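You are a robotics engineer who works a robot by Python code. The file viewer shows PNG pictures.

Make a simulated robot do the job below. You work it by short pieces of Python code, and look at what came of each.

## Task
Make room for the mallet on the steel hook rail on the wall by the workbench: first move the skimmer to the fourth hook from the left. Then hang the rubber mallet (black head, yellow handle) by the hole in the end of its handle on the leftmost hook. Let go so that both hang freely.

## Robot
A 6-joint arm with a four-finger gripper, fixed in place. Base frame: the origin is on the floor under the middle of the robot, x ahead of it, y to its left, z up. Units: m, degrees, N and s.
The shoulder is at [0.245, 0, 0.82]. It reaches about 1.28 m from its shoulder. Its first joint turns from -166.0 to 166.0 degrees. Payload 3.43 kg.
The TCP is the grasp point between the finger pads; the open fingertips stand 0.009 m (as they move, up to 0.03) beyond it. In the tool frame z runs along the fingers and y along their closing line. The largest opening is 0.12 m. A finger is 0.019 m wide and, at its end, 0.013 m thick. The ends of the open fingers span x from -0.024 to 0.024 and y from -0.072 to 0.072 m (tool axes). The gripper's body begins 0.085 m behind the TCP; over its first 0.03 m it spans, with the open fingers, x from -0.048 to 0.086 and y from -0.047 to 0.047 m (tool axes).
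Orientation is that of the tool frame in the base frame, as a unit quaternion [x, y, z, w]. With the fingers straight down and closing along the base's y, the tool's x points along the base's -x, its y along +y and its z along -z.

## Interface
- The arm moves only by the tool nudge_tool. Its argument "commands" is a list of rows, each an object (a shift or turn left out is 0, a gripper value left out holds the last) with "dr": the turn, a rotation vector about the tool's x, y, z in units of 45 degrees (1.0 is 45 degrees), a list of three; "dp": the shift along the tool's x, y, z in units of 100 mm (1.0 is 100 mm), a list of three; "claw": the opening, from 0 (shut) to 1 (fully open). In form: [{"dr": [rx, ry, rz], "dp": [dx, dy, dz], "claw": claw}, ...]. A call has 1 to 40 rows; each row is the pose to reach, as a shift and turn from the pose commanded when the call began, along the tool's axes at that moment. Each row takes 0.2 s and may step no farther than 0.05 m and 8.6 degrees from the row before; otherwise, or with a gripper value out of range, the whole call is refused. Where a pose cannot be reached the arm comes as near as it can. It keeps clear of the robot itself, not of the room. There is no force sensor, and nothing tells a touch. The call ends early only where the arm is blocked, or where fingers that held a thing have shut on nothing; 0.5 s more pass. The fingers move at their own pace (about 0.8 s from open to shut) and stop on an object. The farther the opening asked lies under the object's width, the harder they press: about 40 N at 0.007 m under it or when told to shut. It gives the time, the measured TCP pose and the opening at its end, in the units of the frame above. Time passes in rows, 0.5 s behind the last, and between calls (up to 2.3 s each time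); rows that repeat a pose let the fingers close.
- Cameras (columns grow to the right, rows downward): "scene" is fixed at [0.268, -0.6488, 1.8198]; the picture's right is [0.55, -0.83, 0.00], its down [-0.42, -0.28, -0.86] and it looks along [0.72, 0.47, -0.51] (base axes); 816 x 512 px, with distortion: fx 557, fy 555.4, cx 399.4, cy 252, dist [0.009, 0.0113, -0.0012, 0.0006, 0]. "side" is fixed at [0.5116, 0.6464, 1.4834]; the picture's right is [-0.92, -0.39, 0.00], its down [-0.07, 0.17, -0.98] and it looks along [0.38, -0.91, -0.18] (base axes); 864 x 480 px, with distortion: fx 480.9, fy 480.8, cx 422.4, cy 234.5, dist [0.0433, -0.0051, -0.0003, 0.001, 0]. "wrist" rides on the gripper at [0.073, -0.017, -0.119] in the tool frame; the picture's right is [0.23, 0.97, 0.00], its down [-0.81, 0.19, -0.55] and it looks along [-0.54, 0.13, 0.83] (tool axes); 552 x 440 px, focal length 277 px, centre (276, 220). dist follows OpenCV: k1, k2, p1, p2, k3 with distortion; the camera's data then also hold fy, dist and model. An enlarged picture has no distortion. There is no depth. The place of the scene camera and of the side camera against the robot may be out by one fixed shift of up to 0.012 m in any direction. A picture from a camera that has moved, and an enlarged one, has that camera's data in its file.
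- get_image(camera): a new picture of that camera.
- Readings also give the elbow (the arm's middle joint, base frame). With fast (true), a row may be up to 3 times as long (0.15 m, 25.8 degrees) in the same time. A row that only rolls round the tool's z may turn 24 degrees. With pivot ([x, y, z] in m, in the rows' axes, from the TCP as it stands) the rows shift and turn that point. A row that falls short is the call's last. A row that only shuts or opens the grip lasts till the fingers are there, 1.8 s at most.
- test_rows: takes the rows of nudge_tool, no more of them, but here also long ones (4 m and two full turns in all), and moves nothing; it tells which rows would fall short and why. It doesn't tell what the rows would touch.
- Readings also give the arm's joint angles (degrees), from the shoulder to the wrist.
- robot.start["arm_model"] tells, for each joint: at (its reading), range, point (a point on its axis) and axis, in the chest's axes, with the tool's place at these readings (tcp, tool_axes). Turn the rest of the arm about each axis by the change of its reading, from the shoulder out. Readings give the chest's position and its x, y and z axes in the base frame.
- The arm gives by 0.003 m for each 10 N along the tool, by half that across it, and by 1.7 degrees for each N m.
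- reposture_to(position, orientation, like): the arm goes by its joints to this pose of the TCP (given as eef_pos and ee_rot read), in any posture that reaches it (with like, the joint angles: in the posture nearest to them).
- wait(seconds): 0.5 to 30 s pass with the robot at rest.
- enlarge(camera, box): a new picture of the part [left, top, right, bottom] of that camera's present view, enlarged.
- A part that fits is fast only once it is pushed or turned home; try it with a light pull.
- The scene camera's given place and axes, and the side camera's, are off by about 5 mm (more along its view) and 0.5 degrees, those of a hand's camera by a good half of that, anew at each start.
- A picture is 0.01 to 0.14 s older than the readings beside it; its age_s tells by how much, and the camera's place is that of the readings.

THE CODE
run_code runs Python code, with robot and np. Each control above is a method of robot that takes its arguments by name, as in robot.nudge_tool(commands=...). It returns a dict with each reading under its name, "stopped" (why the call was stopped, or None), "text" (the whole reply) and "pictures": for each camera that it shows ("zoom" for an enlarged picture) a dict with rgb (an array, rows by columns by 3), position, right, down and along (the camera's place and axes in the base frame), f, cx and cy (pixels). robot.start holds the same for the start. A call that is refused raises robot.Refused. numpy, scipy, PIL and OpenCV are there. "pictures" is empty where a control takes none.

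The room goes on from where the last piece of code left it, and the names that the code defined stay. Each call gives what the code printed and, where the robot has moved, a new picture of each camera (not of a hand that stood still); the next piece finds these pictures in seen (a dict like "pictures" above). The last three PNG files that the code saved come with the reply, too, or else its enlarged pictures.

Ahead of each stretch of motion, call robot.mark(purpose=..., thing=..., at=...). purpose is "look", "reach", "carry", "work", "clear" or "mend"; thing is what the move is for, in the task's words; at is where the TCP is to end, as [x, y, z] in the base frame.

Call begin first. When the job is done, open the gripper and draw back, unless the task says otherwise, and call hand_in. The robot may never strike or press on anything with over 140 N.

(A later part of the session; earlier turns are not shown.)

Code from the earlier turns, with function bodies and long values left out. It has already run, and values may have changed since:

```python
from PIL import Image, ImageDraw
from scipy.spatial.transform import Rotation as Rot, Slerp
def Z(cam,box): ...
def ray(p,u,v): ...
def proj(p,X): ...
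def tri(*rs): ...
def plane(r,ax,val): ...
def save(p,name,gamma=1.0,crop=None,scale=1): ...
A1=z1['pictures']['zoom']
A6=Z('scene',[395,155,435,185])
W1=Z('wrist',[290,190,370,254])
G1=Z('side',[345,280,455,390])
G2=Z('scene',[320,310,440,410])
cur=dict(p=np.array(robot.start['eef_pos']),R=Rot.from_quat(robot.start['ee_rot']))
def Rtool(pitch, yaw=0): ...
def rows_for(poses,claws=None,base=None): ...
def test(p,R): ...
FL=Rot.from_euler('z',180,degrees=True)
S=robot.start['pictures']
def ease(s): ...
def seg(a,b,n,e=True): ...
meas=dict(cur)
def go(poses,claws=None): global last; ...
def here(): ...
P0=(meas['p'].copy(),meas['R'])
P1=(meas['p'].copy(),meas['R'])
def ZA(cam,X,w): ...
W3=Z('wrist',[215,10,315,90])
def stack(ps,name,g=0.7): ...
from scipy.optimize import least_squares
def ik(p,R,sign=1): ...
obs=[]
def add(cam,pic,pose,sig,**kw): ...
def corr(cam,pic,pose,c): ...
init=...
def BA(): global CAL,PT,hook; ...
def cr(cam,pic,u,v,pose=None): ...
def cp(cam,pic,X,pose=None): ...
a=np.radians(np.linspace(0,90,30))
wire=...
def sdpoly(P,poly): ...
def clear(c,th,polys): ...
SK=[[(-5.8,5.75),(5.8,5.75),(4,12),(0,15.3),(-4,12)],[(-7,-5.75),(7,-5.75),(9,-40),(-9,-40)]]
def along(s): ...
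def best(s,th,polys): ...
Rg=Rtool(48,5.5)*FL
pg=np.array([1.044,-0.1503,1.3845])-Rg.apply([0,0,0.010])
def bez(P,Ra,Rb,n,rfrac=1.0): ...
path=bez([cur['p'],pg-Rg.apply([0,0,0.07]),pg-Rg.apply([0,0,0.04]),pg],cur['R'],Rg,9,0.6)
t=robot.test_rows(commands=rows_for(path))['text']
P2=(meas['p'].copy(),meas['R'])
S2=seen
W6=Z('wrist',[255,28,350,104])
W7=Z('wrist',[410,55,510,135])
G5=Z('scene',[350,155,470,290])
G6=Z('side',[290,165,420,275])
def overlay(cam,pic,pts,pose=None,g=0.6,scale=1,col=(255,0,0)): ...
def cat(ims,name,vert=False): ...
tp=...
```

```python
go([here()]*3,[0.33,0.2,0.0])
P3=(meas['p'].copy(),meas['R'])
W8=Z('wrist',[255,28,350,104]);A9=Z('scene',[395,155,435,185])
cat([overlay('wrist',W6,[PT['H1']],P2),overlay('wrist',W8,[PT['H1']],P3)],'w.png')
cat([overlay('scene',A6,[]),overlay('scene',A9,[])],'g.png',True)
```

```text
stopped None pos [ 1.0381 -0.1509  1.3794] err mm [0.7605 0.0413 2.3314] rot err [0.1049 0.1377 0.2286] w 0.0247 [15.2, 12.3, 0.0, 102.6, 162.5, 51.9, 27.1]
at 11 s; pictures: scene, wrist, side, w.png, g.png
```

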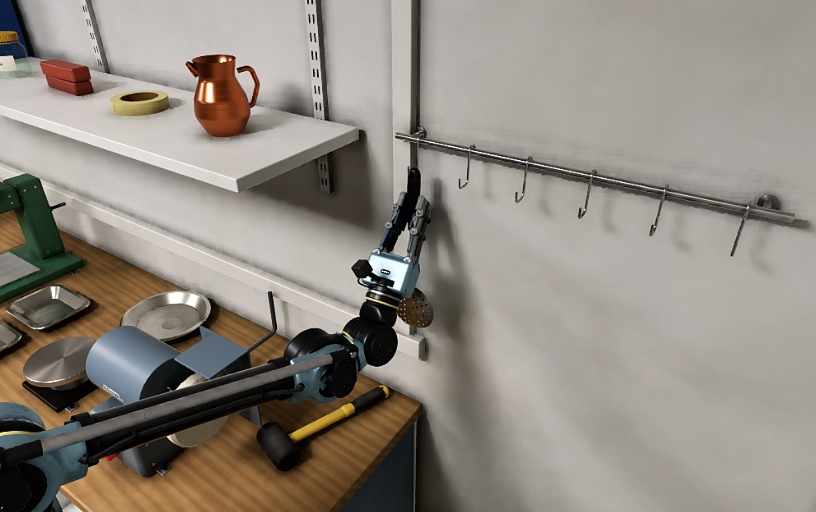

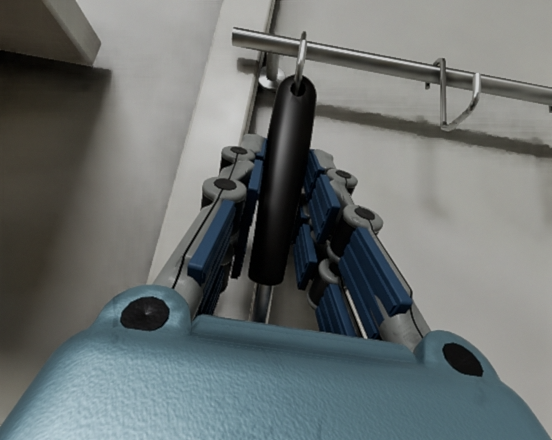

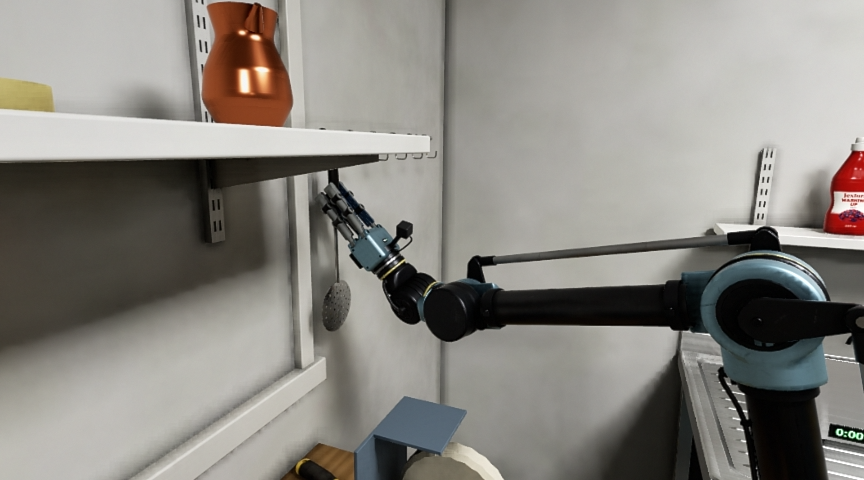

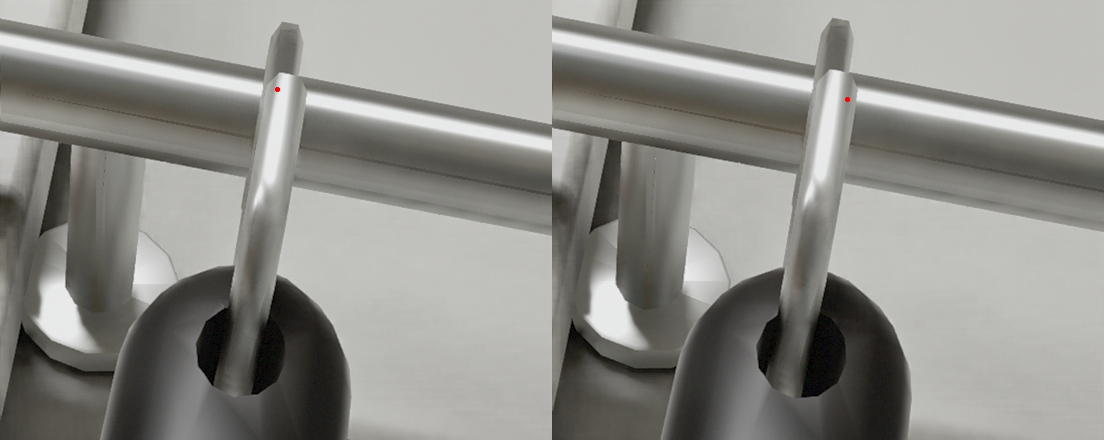

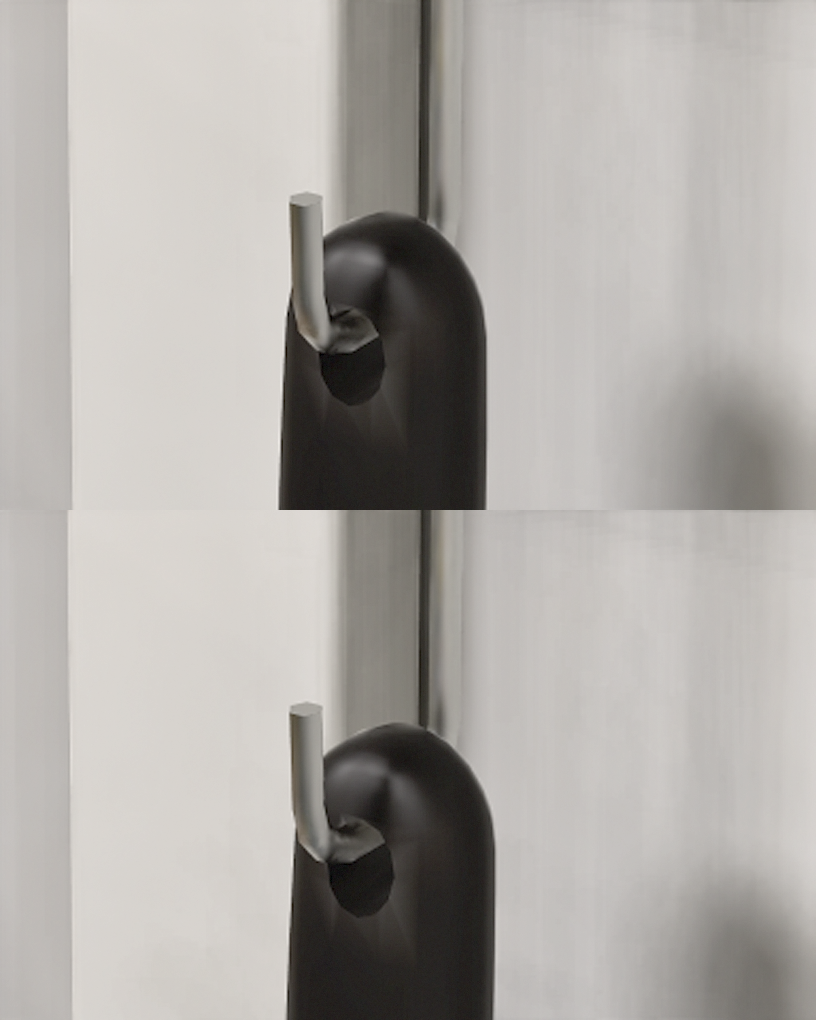

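```python
for pic,P in ((W1,P0),(W3,P1),(W6,P2),(W8,P3)):
    print(P[1].inv().apply(pic['position']-P[0]),P[1].inv().apply(np.array(pic['along'])))
hole_t=meas['R'].inv().apply(PT['H1']+np.array([16.3,-1.2,-22.3])/1000-meas['p']);print(hole_t)
err=meas['p']-cur['p']
def hp(H,c,th,yw=0,dy=0,R0=None,ht=None):
    R=Rot.from_euler('z',yw,degrees=True)*Rot.from_euler('y',th,degrees=True)*(Rg if R0 is None else R0)
    return (PT[H]+np.array([c[0],dy,c[1]])/1000-R.apply(hole_t if ht is None else ht)-err,R)
sth=[(30,1),(28,4),(26,9),(24.5,14),(23,20),(21.7,26),(20.4,32),(19,38),(17.4,44),(15.8,50),(14.3,56),(12.8,62),(11.2,67),(9.5,71),(7,73),(4,73)]
skp=[(best(s,th,SK)[0],th) for s,th in sth]
for c,th in skp: print(c,th,np.round(clear(c,th,SK),1),ik(*hp('H1',c,th)))
path=[hp('H1',c,th) for c,th in skp[:9]]
robot.mark(purpose='carry',thing='skimmer',at=hp('H4',(15,-21),0)[0].tolist())
go(path)
def look(H,ww=110,sw=50):
    w=ZA('wrist',PT[H]+[0.003,0,-0.008],ww)
    u,v=cp('scene',S['scene'],PT[H]+[0.003,0,-0.008]);a=Z('scene',[int(u-sw/2),int(v-sw*.31),int(u+sw/2),int(v+sw*.31)])
    overlay('wrist',w,[],g=0.5,scale=1.6).save('w.png');overlay('scene',a,[],g=0.5).save('a.png')
    return w,a
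w,a=look('H1')
```

```text
[ 0.0721 -0.0188 -0.1205] [-0.5378  0.1266  0.8335]
[ 0.0736 -0.0161 -0.1192] [-0.5364  0.131   0.8338]
[ 0.0734 -0.0151 -0.1198] [-0.539   0.1261  0.8328]
[ 0.0737 -0.0171 -0.1202] [-0.5367  0.1254  0.8343]
[0.0425 0.0024 0.0567]
[ 14.8628 -19.    ] 1 [3.6 3.6] [ 14.8  12.6 103.5 162.1  50.2  26.9  66.7]
[ 12.8628 -18.9   ] 4 [3.4 3.4] [ 15.2  10.7 102.7 160.3  47.6  28.5  66.1]
[ 10.8628 -18.7   ] 9 [3.1 3.1] [ 15.7   7.9 101.  156.7  43.3  31.7  65.5]
[  9.3628 -18.4   ] 14 [2.8 2.8] [ 16.2   5.4  98.8 152.4  39.2  35.6  65.2]
[  7.9919 -17.9362] 20 [2.5 2.6] [ 16.8   2.7  95.8 146.1  34.5  41.3  65.4]
[  6.967 -17.323] 26 [2.3 2.2] [ 17.4   0.5  92.5 138.1  30.3  48.7  66.1]
[  6.0148 -16.7711] 32 [2.  2.1] [ 17.9  -1.3  88.8 128.   26.8  58.2  67.2]
[  5.1098 -16.0586] 38 [1.9 1.9] [ 18.3  -2.4  84.9 115.4  24.1  70.   68.8]
[  4.1678 -15.2019] 44 [1.9 1.8] [ 18.6  -3.   80.8 100.8  22.7  83.9  70.8]
[  3.2441 -14.3254] 50 [1.9 1.9] [18.8 -2.9 76.7 85.1 22.6 98.7 73.1]
[  2.5175 -13.3566] 56 [2. 2.] [ 18.9  -2.1  72.4  70.3  23.9 112.8  75.7]
[  1.86   -12.2959] 62 [2.2 2.1] [ 18.9  -0.7  68.   57.4  26.4 124.8  78.5]
[  1.2692 -11.0369] 67 [2.3 2.3] [ 18.8   1.1  64.2  48.5  29.1 133.1  81. ]
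[ 0.8 -9.5] 71 [2.4 2.3] [ 18.6   2.9  60.9  42.4  31.7 138.6  83.1]
[ 0.3 -7. ] 73 [2.1 2.2] [ 18.5   4.   59.   39.7  33.1 141.1  84.3]
[-0.5 -4. ] 73 [2.1 2.2] [ 18.6   4.1  58.5  39.7  33.1 141.   84.5]
stopped None pos [ 0.9777 -0.1511  1.4111] err mm [-0.4927 -1.256   2.5557] rot err [-0.2397 -0.0771  0.3829] w 0.0245 [19.6, -3.8, 0.0, 78.9, 102.2, 24.1, 82.4]
at 13 s; pictures: scene, wrist, side, w.png, a.png
```

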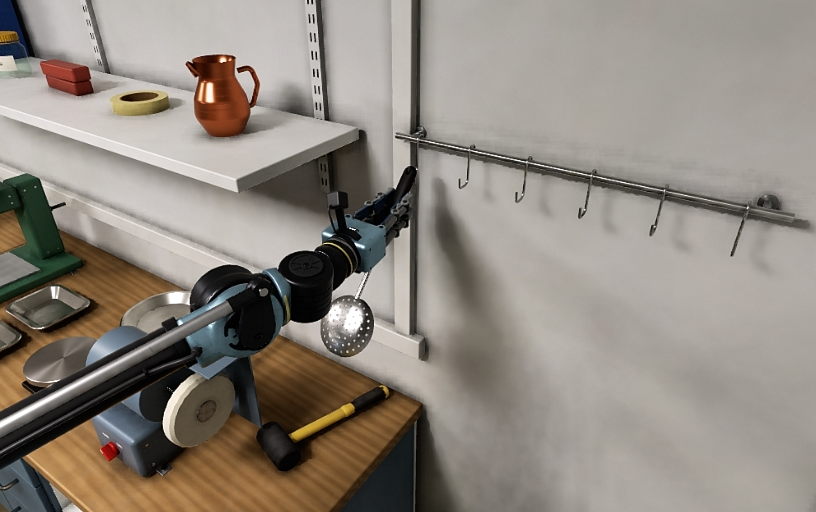

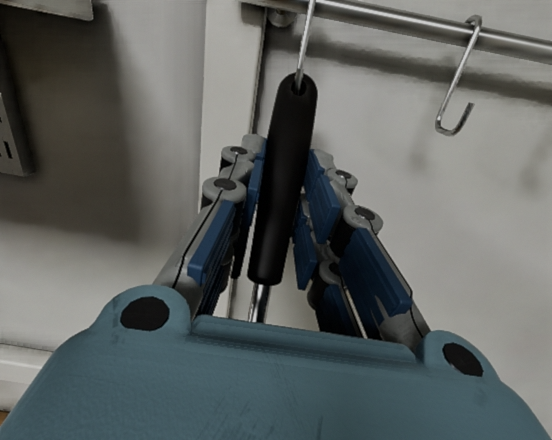

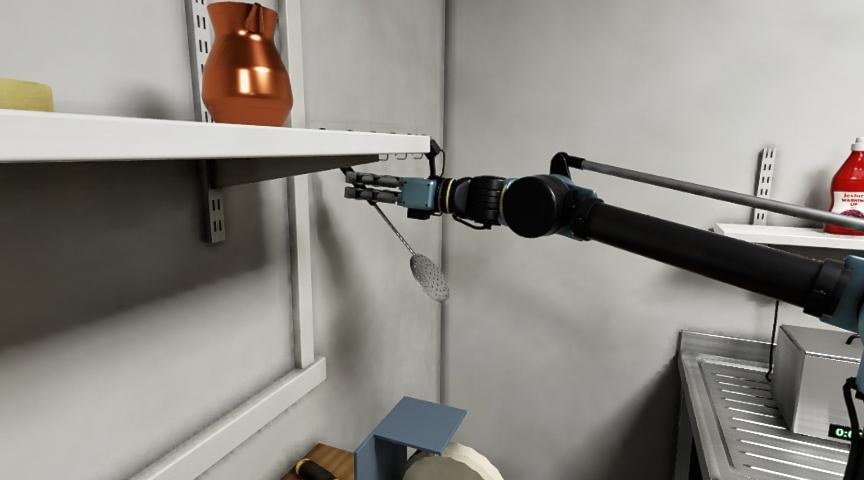

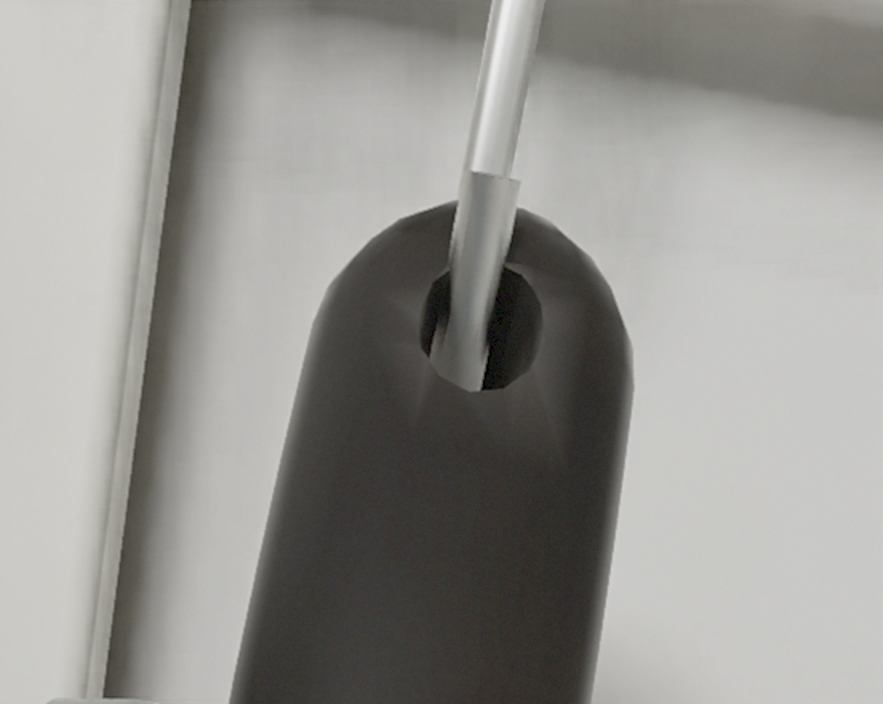

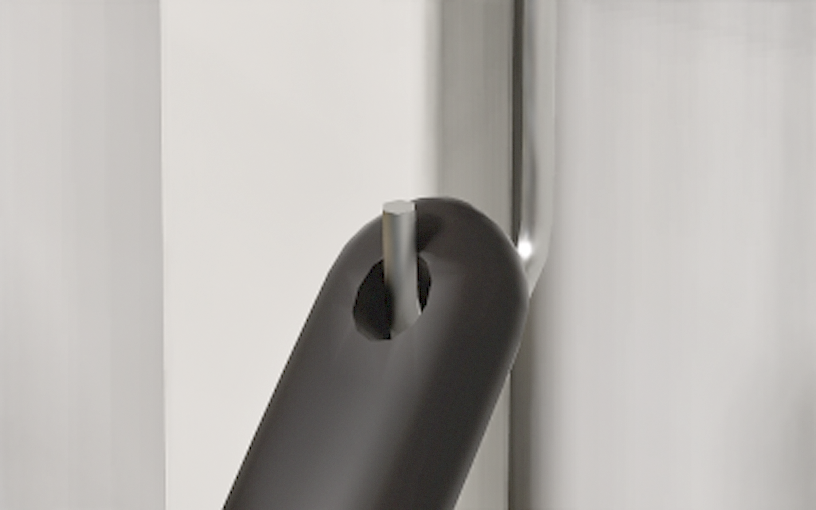

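```python
def relray(cam,pic,uv,tipuv,H,pose=None):
    o,d=cr(cam,pic,*uv,pose);_,dt=cr(cam,pic,*tipuv,pose)
    e=PT[H]-o;o=o+(e-(e@dt)*dt)
    return o,d
def M(): return (meas['p'].copy(),meas['R'])
X,e=tri(relray('wrist',w,(481/1.6,326/1.6),(496/1.6,176/1.6),'H1',M()),relray('scene',a,(392,295),(399,206),'H1'))
t=np.radians(44);print((X-PT['H1'])*1000,e,(X-PT['H1'])*1000+6.4*np.array([np.cos(t),0,-np.sin(t)]))
print((meas['p']+meas['R'].apply(hole_t)-PT['H1'])*1000)
b=Z('side',[330,160,470,310]);save(b,'b.png',0.7)
for uv in ((375,204),(414,254)): print(plane(cr('side',seen['side'],*uv),1,-0.153))
```

```text
[-2.8486 -0.9145 -9.3809] [5.333186312939698e-05, 5.333186312959761e-05] [  1.7552  -0.9145 -13.8267]
[  2.8621  -0.7446 -14.8991]
[ 0.9542 -0.153   1.3773]
[ 0.8734 -0.153   1.2874]
at 13 s; pictures: b.png
```

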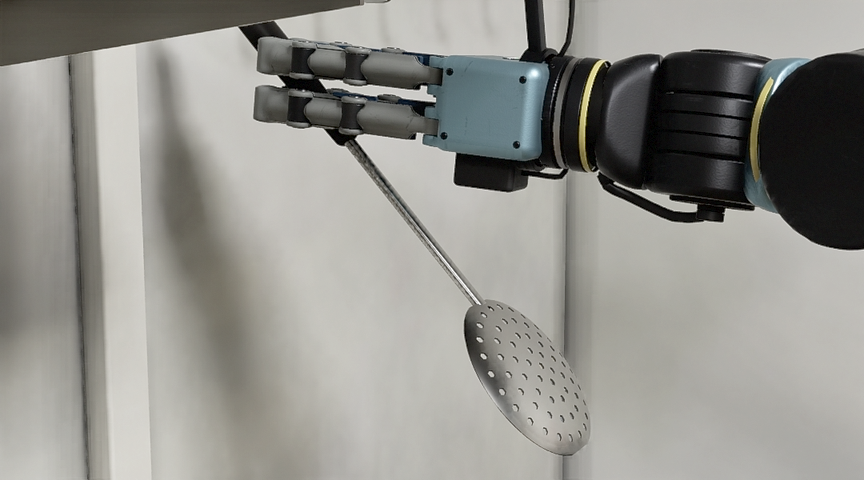

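```python
q1=plane(cr('side',b,351,143),1,-0.153);q2=plane(cr('side',b,478,302),1,-0.153);print(np.degrees(np.arctan2(*(q1-q2)[[0,2]])))
hole_t=meas['R'].inv().apply(PT['H1']+np.array([1.8,-0.9,-13.8])/1000-meas['p']);print(hole_t)
err=PT['H1']+np.array([1.8,-0.9,-13.8])/1000-(cur['p']+cur['R'].apply(hole_t));print(err)
pl=[((2.6,-13.4),51),((2.3,-12.9),58),((1.8,-12.1),64),((1.2,-10.8),70),((0.8,-9),74),((0.2,-6),75),((0,-2),75),((0,3),75),((0,9),75),((-2,16),75)]
go([hp('H1',c,th) for c,th in pl])
w,a=look('H1')
b=Z('side',[330,130,490,290]);save(b,'b.png',0.7)
```

```text
42.698418002451476
[0.0437 0.0024 0.0558]
[-0.0005 -0.0007  0.0026]
stopped None pos [ 0.9568 -0.1498  1.4738] err mm [-0.761  -0.856   1.5433] rot err [ 0.1775  0.016  -0.0744] w 0.0245 [19.2, 7.0, 0.0, 50.8, 39.0, 34.4, 141.6]
at 15 s; pictures: scene, wrist, side, w.png, a.png, b.png
```

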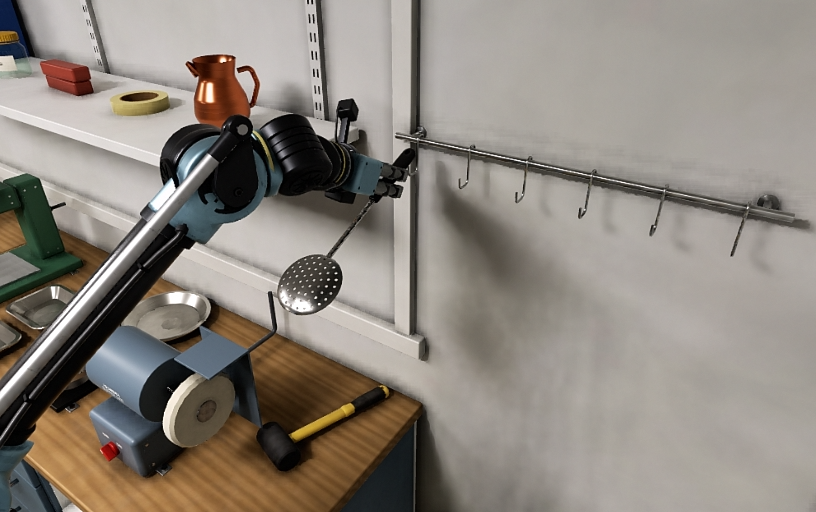

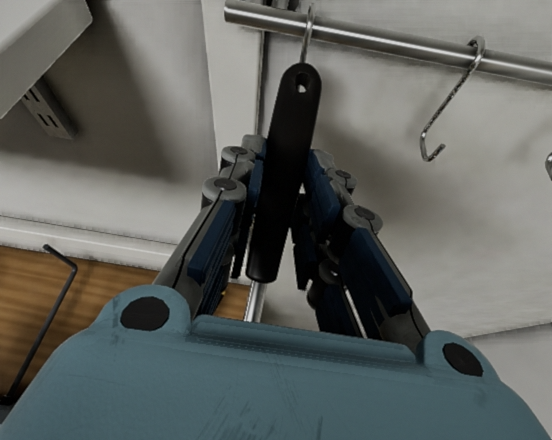

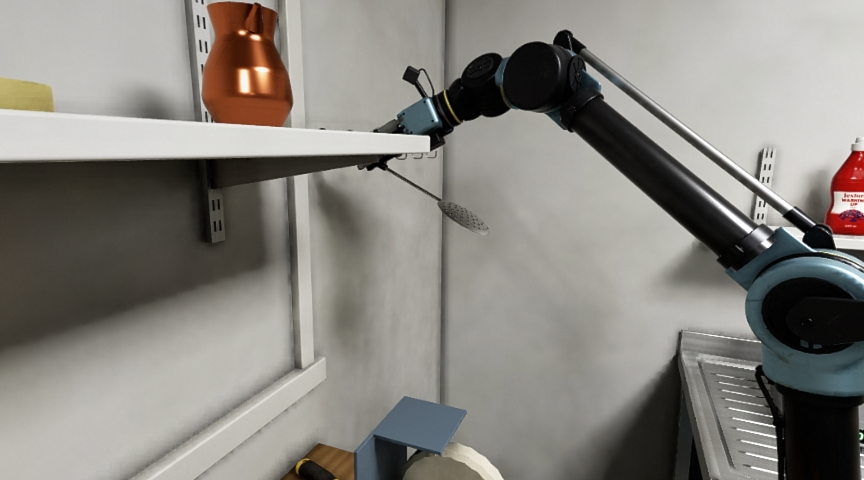

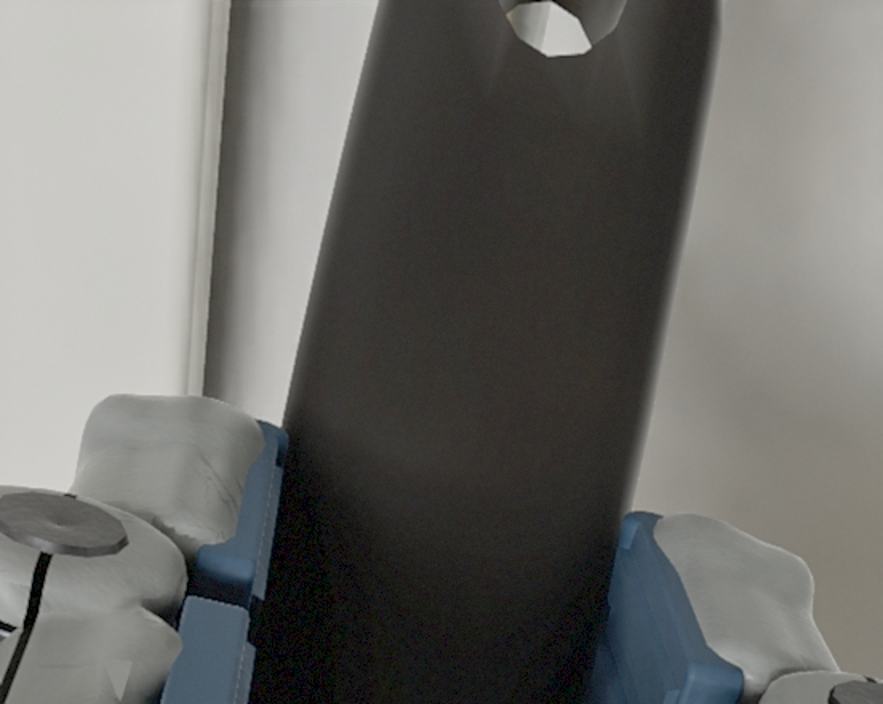

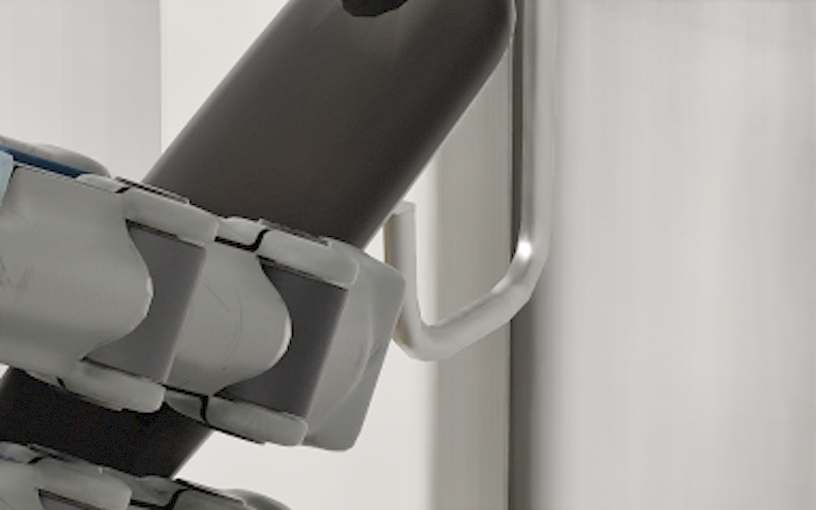

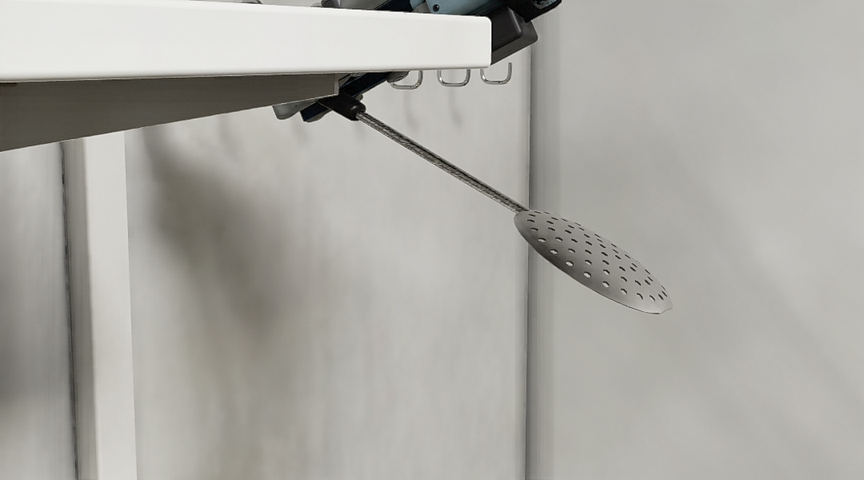

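```python
q1=plane(cr('side',b,361,117),1,-0.153);q2=plane(cr('side',b,524,210),1,-0.153);print(q1,q2,np.degrees(np.arctan2(*(q1-q2)[[0,2]])))
r=robot.enlarge(camera='side',box=[330,130,490,290]);b2=r['pictures']['zoom'];print(r.get('time'),last['time'])
w=Z('wrist',[255,28,350,104]);a=Z('scene',[380,140,440,178])
overlay('wrist',w,[],g=0.5,scale=1.6).save('w.png');overlay('scene',a,[],g=0.5).save('a.png');save(b2,'b.png',0.7)
```

```text
[ 0.9292 -0.153   1.4434] [ 0.8213 -0.153   1.3907] 63.98060481804216
None 15.1
at 15 s; pictures: w.png, a.png, b.png
```

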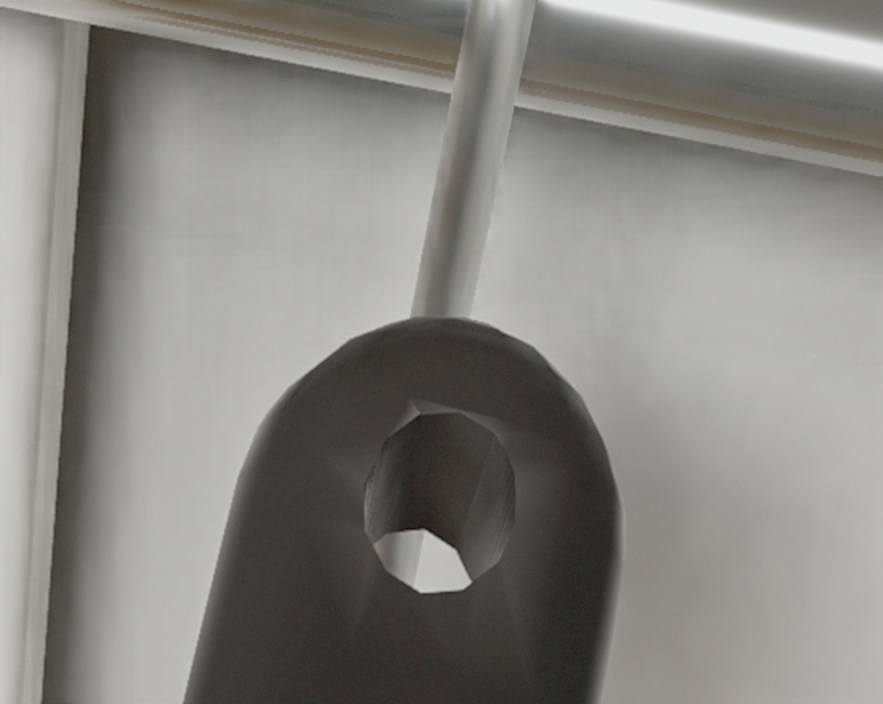

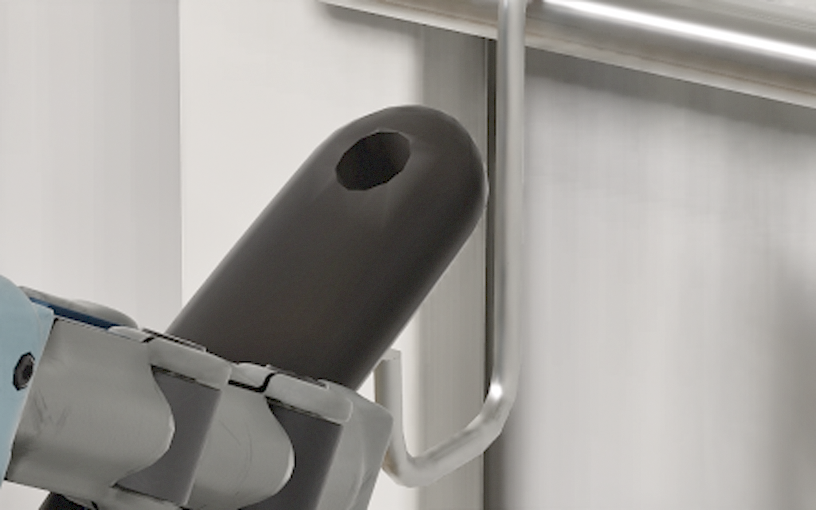

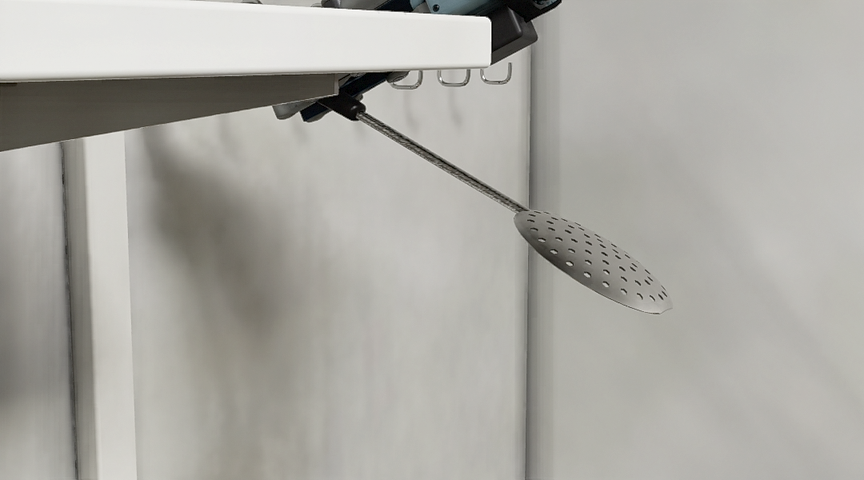

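```python
P4=M();W9,A10=w,a
ms=[(P[1].inv().apply(pic['position']-P[0]),P[1].inv()*Rot.from_matrix(np.c_[pic['right'],pic['down'],pic['along']])) for pic,P in ((W1,P0),(W3,P1),(W6,P2),(W8,P3),(W9,P4))]
MP=np.mean([m[0] for m in ms],0);MR=Rot.concatenate([m[1] for m in ms]).mean();print(MP,MR.as_matrix().T)
def corr(cam,pic,pose,c):
    q=dict(pic);d=c[cam]
    if cam=='wrist':
        q['position']=pose[0]+pose[1].apply(MP+d[:3]);m=(pose[1]*Rot.from_rotvec(d[3:])*MR).as_matrix()
        q['right'],q['down'],q['along']=m.T
    else:
        q['position']=pic['position']+d[:3];Rr=Rot.from_rotvec(d[3:])
        for k in ('right','down','along'): q[k]=Rr.apply(np.array(pic[k]))
    return q
def BA():
    global CAL,PT,POSE
    names=list(init);poses=[]
    for o in obs:
        if o[2] is not None and not any(o[2] is q for q in poses): poses.append(o[2])
    n0=23+3*len(names)
    def unpack(x):
        c=dict(scene=x[0:6],side=x[6:12],wrist=x[12:18])
        pts={n:x[23+3*i:26+3*i] for i,n in enumerate(names)}
        for k in range(6): pts['H%d'%(k+1)]=x[18:21]+k*np.array([x[21],x[22],0])
        ps={id(q):(q[0]+x[n0+6*i:n0+6*i+3],Rot.from_rotvec(x[n0+6*i+3:n0+6*i+6])*q[1]) for i,q in enumerate(poses)}
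        return c,pts,ps
    def res(x):
        c,pts,ps=unpack(x);out=[];cache={}
        for cam,pic,pose,n,u,v,s in obs:
            pose=ps.get(id(pose))
            if n.startswith('T_'):
                _,b,sg=n.split('_');X=pts['T_'+b]*np.array([-1 if 'n' in sg else 1,-1 if 'm' in sg else 1,1]);X=pose[0]+pose[1].apply(X)
            else: X=pts[n]
            if id(pic) not in cache: cache[id(pic)]=corr(cam,pic,pose,c)
            out+=list((proj(cache[id(pic)],X)-[u,v])/s)
        out+=list(x[:18]/np.r_[[.009]*3,[.007]*3,[.009]*3,[.007]*3,[.003]*3,[.004]*3])
        out+=list(x[n0:]/np.tile([.0004]*3+[.0025]*3,len(poses)))
        return np.array(out)
    x0=np.r_[np.zeros(18),1.02,-.16,1.47,0,-.1,np.concatenate([init[n] for n in names]),np.zeros(6*len(poses))]
    s=least_squares(res,x0,x_scale=0.01);s=least_squares(res,s.x,x_scale=0.01,loss='soft_l1',max_nfev=15)
    CAL,PT,POSE=unpack(s.x)
    print(CAL);print({k:v for k,v in PT.items() if k[0]!='T' or k in('T_b','T_sk')})
    rr=res(s.x);print('rms',np.sqrt(np.mean(rr**2)));print(s.x[n0:].reshape(-1,6)*1000)
    for i,o in enumerate(obs):
        if np.abs(rr[2*i:2*i+2]).max()>1.5: print(o[0],o[3],rr[2*i:2*i+2])
add('wrist',W6,P2,2,H1=(285,86));add('wrist',W7,P2,2,H2=(921-552,112))
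add('scene',G5,P2,2,T_b_m=(280,364),T_b_p=(397,396),T_k1M_m=(296,257),T_k1P_p=(451,294),T_d1M_m=(320,191),T_d1P_p=(472,225))
add('side',G6,P2,2,T_b_m=(488,290),T_b_p=(541,267),T_s2_m=(478,322),T_s2_mn=(423,371),T_s1_m=(541,399),T_s1_mn=(485,448))
add('wrist',seen['wrist'],P4,1,H2=(442.5,146))
init['T_sk']=[0.05,0,0.04]
add('wrist',W9,P4,2,T_sk_p=(439/1.6,502/1.6));add('scene',A10,P4,2,T_sk_p=(372,160))
BA()
```

```text
[ 0.0735 -0.0166 -0.1198] [[ 0.2301  0.9732 -0.0006]
 [-0.8114  0.1915 -0.5522]
 [-0.5373  0.1276  0.8337]]
{'scene': array([ 0.001 ,  0.0065,  0.0071,  0.0086, -0.0028,  0.0074]), 'side': array([ 0.0079, -0.0007,  0.0017, -0.0018,  0.006 ,  0.002 ]), 'wrist': array([-0.0048, -0.0018, -0.0019, -0.0007,  0.0023, -0.0022])}
{'T_b': array([ 0.0246,  0.0312, -0.0904]), 'mh': array([ 1.0626, -0.0539,  0.8753]), 'sb': array([ 1.0409, -0.1497,  1.3404]), 'bc': array([ 1.0949, -0.147 ,  0.8473]), 'T_sk': array([0.0523, 0.0005, 0.0457]), 'H1': array([ 1.0267, -0.1499,  1.4718]), 'H2': array([ 1.0264, -0.25  ,  1.4718]), 'H3': array([ 1.0262, -0.35  ,  1.4718]), 'H4': array([ 1.0259, -0.45  ,  1.4718]), 'H5': array([ 1.0257, -0.5501,  1.4718]), 'H6': array([ 1.0254, -0.6501,  1.4718])}
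rms 0.3777741642969818
[[ 0.278  -0.2242 -0.1576  0.4917  0.4592  0.0719]
 [-0.1556  0.2664  0.4299 -0.1111 -0.4509 -2.3969]
 [-0.2143 -0.0634 -0.3239  1.2027  1.2596  0.81  ]
 [ 0.0946  0.0275  0.0938 -0.6143 -0.3091  0.5876]]
at 15 s; pictures: none, as the robot has not moved
```

```python
t=np.radians(64)
n_t=meas['R'].inv().apply([np.cos(t),0,-np.sin(t)])
hole_t=PT['T_sk']+0.0064*n_t
print(hole_t,(meas['p']+meas['R'].apply(hole_t)-PT['H1'])*1000)
err=meas['p']-cur['p']
for th,yw in ((75,-8),(75,-12),(77,-12),(77,-16),(79,-16),(79,-20)):
    q=hp('H4',(0,15),th,yw);print(th,yw,ik(*q),test(*q)[:60],ik(*hp('H4',(0,0),th,yw*0.7))[-1])
```

```text
[0.0485 0.0011 0.0508] [-2.5788 -1.3338 22.0844]
75 -8 [ 40.3  27.2  46.5  49.6  44.1 127.3  93.7] every row is in reach 92.9
75 -12 [ 38.9  24.7  48.1  45.5  40.1 132.9  93. ] every row is in reach 92.4
77 -12 [ 38.7  27.7  44.3  43.1  41.3 134.9  94. ] every row is in reach 93.3
77 -16 [ 37.2  25.4  45.9  37.9  37.7 141.6  93.5] every row is in reach 92.9
79 -16 [ 37.1  29.3  41.3  35.7  39.1 143.5  94.5] would fall short: row 1 (row 1: the arm is stretched; short  93.9
79 -20 [ 35.4  27.1  43.   29.5  36.  151.3  94.1] every row is in reach 93.5
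at 15 s; pictures: scene, wrist, side
```

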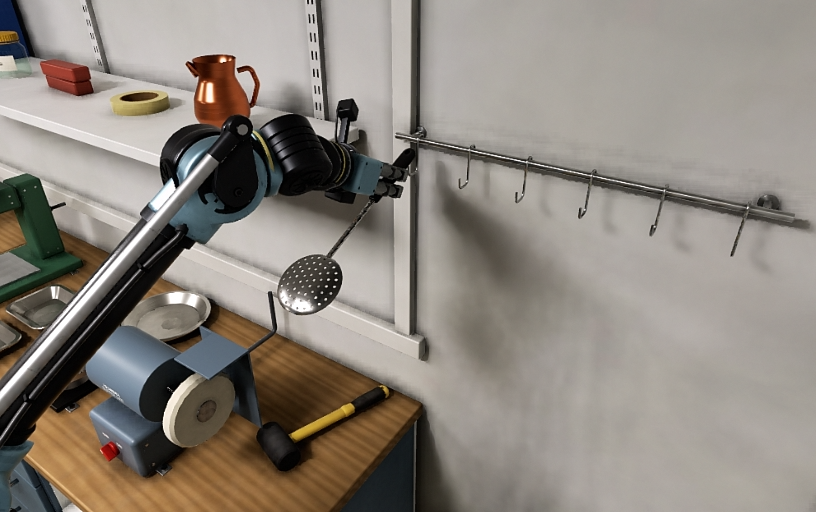

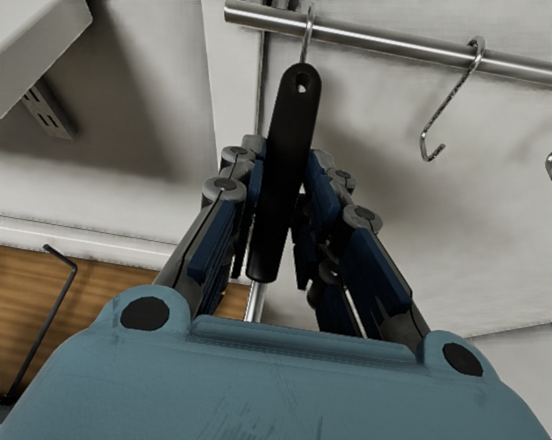

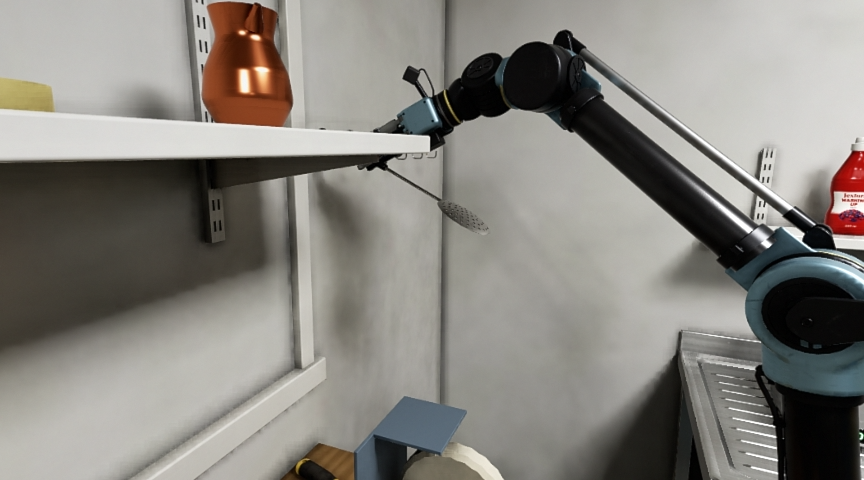

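```python
q=hp('H4',(-1,15),77,-15)
path=bez([cur['p'],cur['p']+[-0.035,-0.04,0],q[0]+[-0.035,0.04,0.004],q[0]],cur['R'],q[1],16)
robot.mark(purpose='carry',thing='skimmer',at=q[0].tolist())
go(path)
P5=M()
w=Z('wrist',[255,28,350,104]);a=Z('scene',[550,180,610,218]);b=Z('side',[370,110,530,250])
overlay('wrist',w,[],g=0.5,scale=1.6).save('w.png');overlay('scene',a,[],g=0.5).save('a.png');save(b,'b.png',0.7)
```

```text
stopped None pos [ 0.9615 -0.4321  1.4686] err mm [ 1.0838 -1.7936  1.0906] rot err [-0.2526 -0.1489  0.3414] w 0.0245 [38.9, 29.1, 0.0, 39.6, 42.0, 39.0, 136.8]
at 19 s; pictures: scene, wrist, side, w.png, a.png, b.png
```

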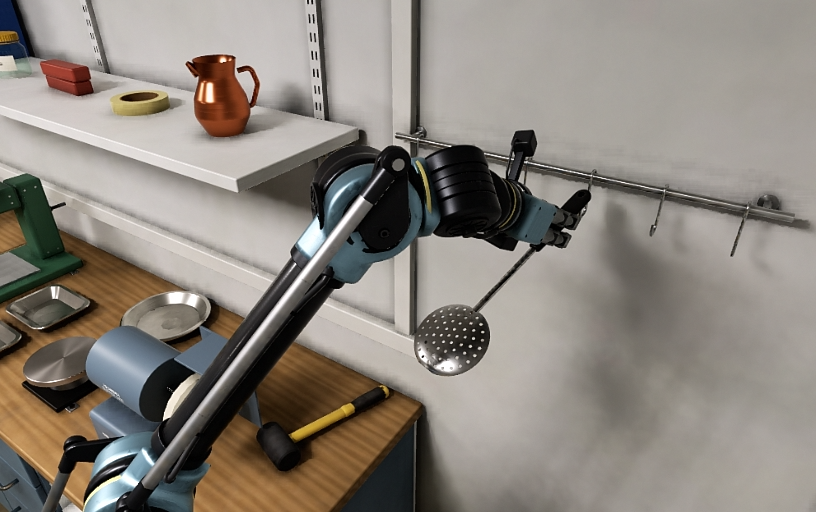

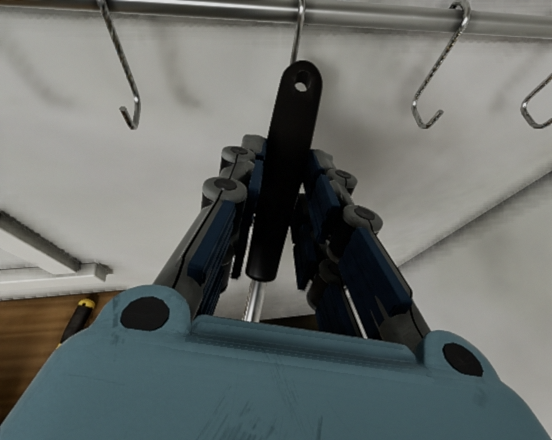

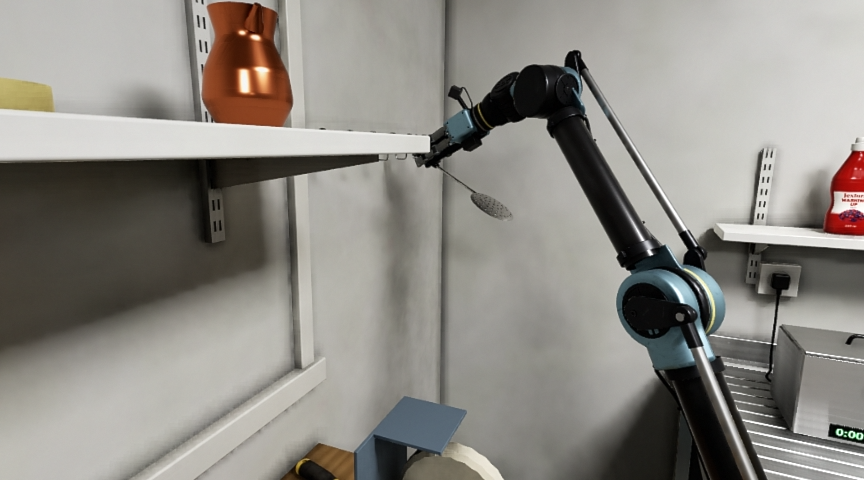

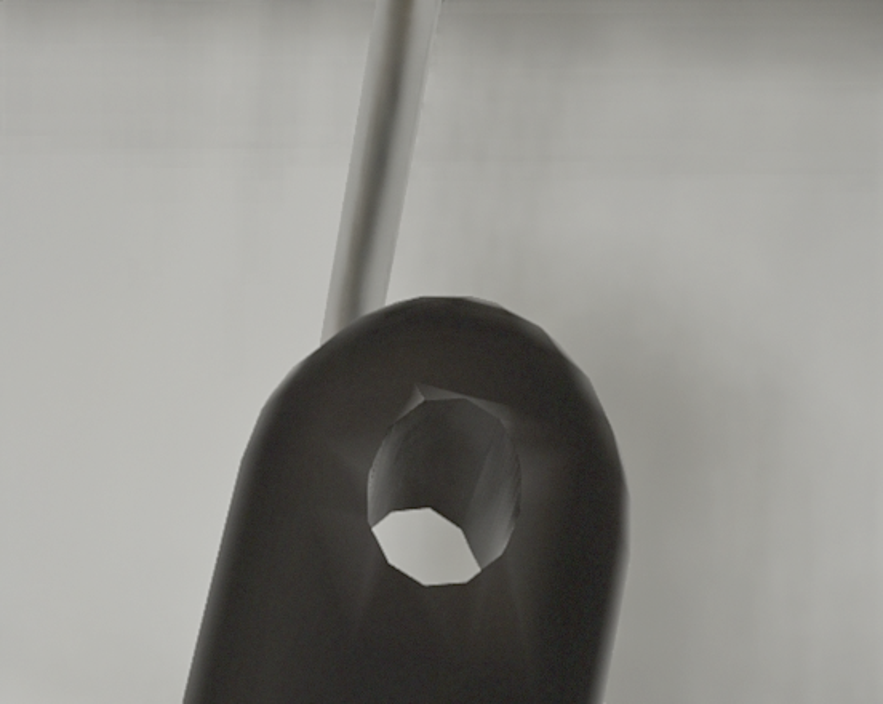

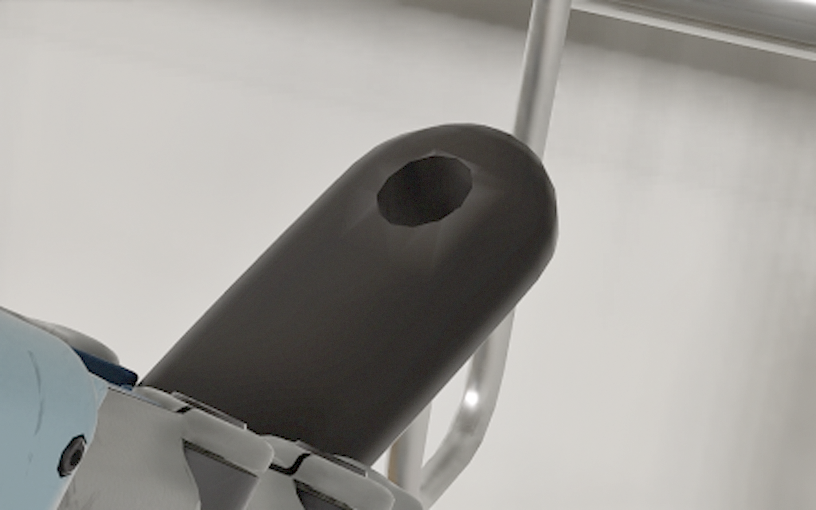

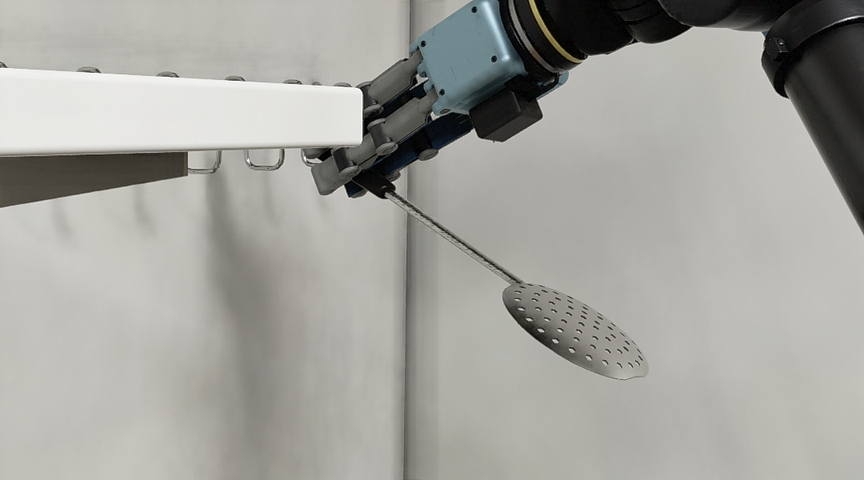

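```python
W10,A11,B5=w,a,b
Wl=Z('wrist',[90,80,170,144]);Wr=Z('wrist',[395,80,475,144]);A12=Z('scene',[400,220,600,380])
cat([overlay('wrist',Wl,[PT['H3']],P5),overlay('wrist',Wr,[PT['H5']],P5)],'w.png');save(A12,'a.png',0.8)
Wm=Z('wrist',[50,280,120,336]);overlay('wrist',Wm,[PT['mh']],P5).save('m.png')
```

```text
at 19 s; pictures: w.png, a.png, m.png
```

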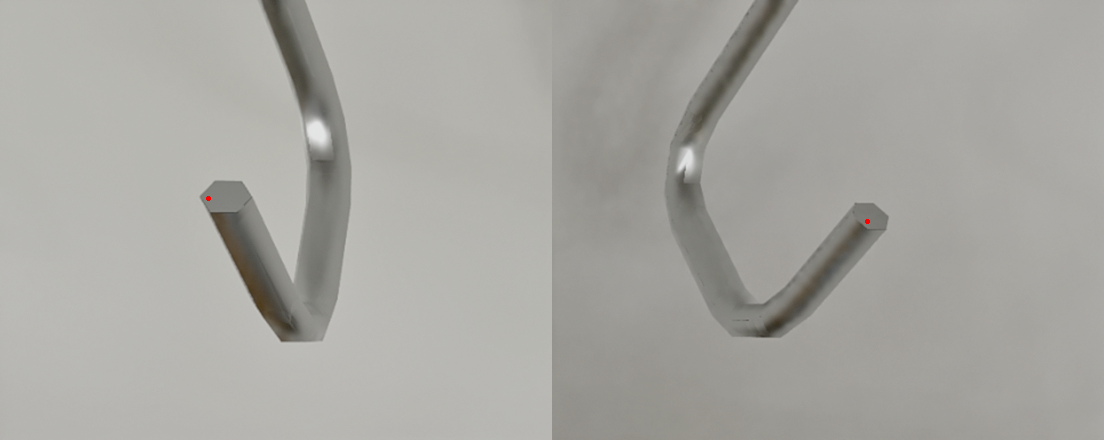

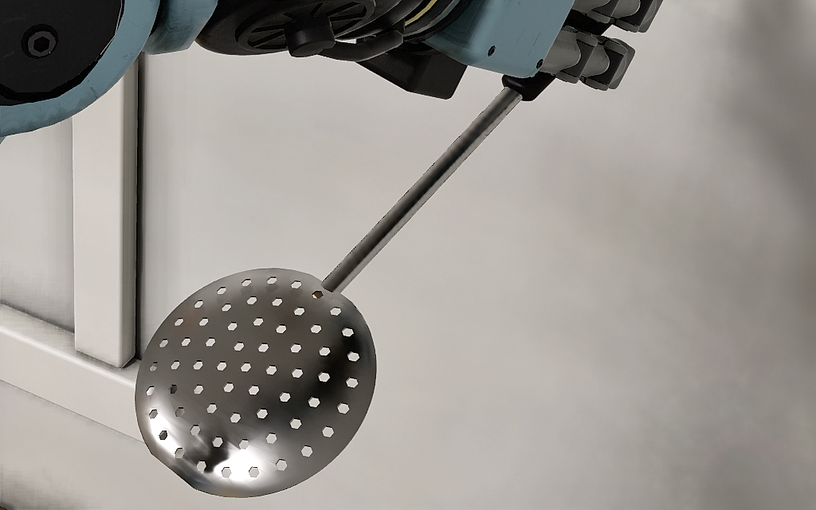

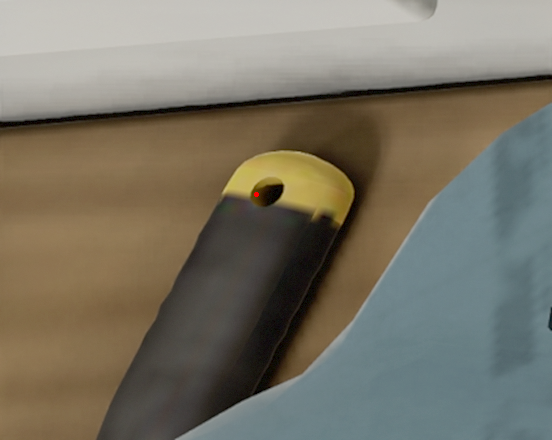

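```python
add('wrist',Wl,P5,2,H3=(226,197));add('wrist',Wr,P5,2,H5=(870-552,217));add('wrist',Wm,P5,2,mh=(267,192))
init['sk5']=[1.02,-.45,1.49]
add('wrist',W10,P5,2,sk5=(444/1.6,491/1.6));add('scene',A11,None,2,sk5=(424,191))
add('side',B5,P5,2,T_s2_m=(423,43),T_s2_mn=(441,93),T_s1_m=(474,10),T_s1_mn=(493,58))
BA()
print((PT['sk5']-PT['H4'])*1000)
q1,e1=tri(cr('side',B5,388,193),cr('scene',A12,513,92));q2,e2=tri(cr('side',B5,517,283),cr('scene',A12,330,287));print(q1,e1,q2,e2)
u=(q1-q2)/np.linalg.norm(q1-q2);print(np.degrees(np.arccos(u[2])),np.degrees(np.arctan2(u[1],u[0])))
P5c=POSE[id(P5)]
# lower rim top vertex, upper rim top vertex
lat=np.cross([0,0,1],u);lat/=np.linalg.norm(lat);n=np.cross(lat,u);print(n,lat)
def onplane(r,p0,n): return r[0]+r[1]*((p0-r[0])@n)/(r[1]@n)
for uv,d in (((431,507),0.0122),((392,511),0.0122),((463,528),0.0122),((465,398),0.0006),((426,401),0.0006),((500,420),0.0006),((426,586),-0.0006),((466,583),-0.0006),((368,490),0),((521,490),0)):
    X=onplane(cr('wrist',W10,uv[0]/1.6,uv[1]/1.6,P5c),PT['sk5']+d*n,n)-PT['sk5'];print(uv,X@u*1000,X@lat*1000)
```

```text
{'scene': array([ 0.0007,  0.0055,  0.0073,  0.0082, -0.0031,  0.0081]), 'side': array([ 0.0062, -0.0008,  0.0019, -0.0015,  0.0058,  0.0036]), 'wrist': array([-0.0047, -0.0018, -0.0022,  0.0004,  0.0018, -0.0014])}
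{'T_b': array([ 0.0245,  0.0313, -0.0906]), 'mh': array([ 1.063 , -0.054 ,  0.8745]), 'sb': array([ 1.0411, -0.1497,  1.3403]), 'bc': array([ 1.0955, -0.1473,  0.8465]), 'T_sk': array([0.0523, 0.0004, 0.046 ]), 'sk5': array([ 1.0225, -0.4488,  1.4945]), 'H1': array([ 1.0268, -0.1499,  1.4717]), 'H2': array([ 1.0267, -0.2501,  1.4717]), 'H3': array([ 1.0266, -0.3502,  1.4717]), 'H4': array([ 1.0266, -0.4503,  1.4717]), 'H5': array([ 1.0265, -0.5504,  1.4717]), 'H6': array([ 1.0264, -0.6505,  1.4717])}
rms 0.38992344436523235
[[ 0.1999 -0.2828 -0.453   0.8205  0.5858  0.6338]
 [-0.0927  0.0757  0.3843  0.1903 -0.0503 -2.1267]
 [-0.0796 -0.1657 -0.3647  1.4308  2.0363  1.2305]
 [ 0.1244  0.0125  0.1448 -0.6723 -0.412   0.5809]
 [-0.1503  0.4194  0.1509  0.1091 -0.7093  0.441 ]]
[-4.0457  1.4675 22.8343]
[ 0.9326 -0.4196  1.438 ] [0.00031228128583068695, 0.00031228128583087175] [ 0.8289 -0.387   1.383 ] [0.0009372706864950117, 0.0009372706864949318]
63.160770970656316 -17.446404335693586
[ 0.4307 -0.1354 -0.8923] [ 0.2998  0.954  -0.    ]
(431, 507) 5.540552384316229 0.5468324788711071
(392, 511) 4.741802010942829 2.8871976267222115
(463, 528) 4.684419864906105 -1.7001633767908235
(465, 398) 6.005533686618763 -0.047629828289864264
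(426, 401) 5.319498396509228 2.1373644945742463
(500, 420) 5.192830711425378 -2.316817895098675
(426, 586) -5.970369781725745 -0.16076088562174745
(466, 583) -5.282021823739723 -2.381186324281744
(368, 490) -0.906209697849243 4.31241685683139
(521, 490) 1.0877381823824355 -4.363988393097423
at 19 s; pictures: none, as the robot has not moved
```

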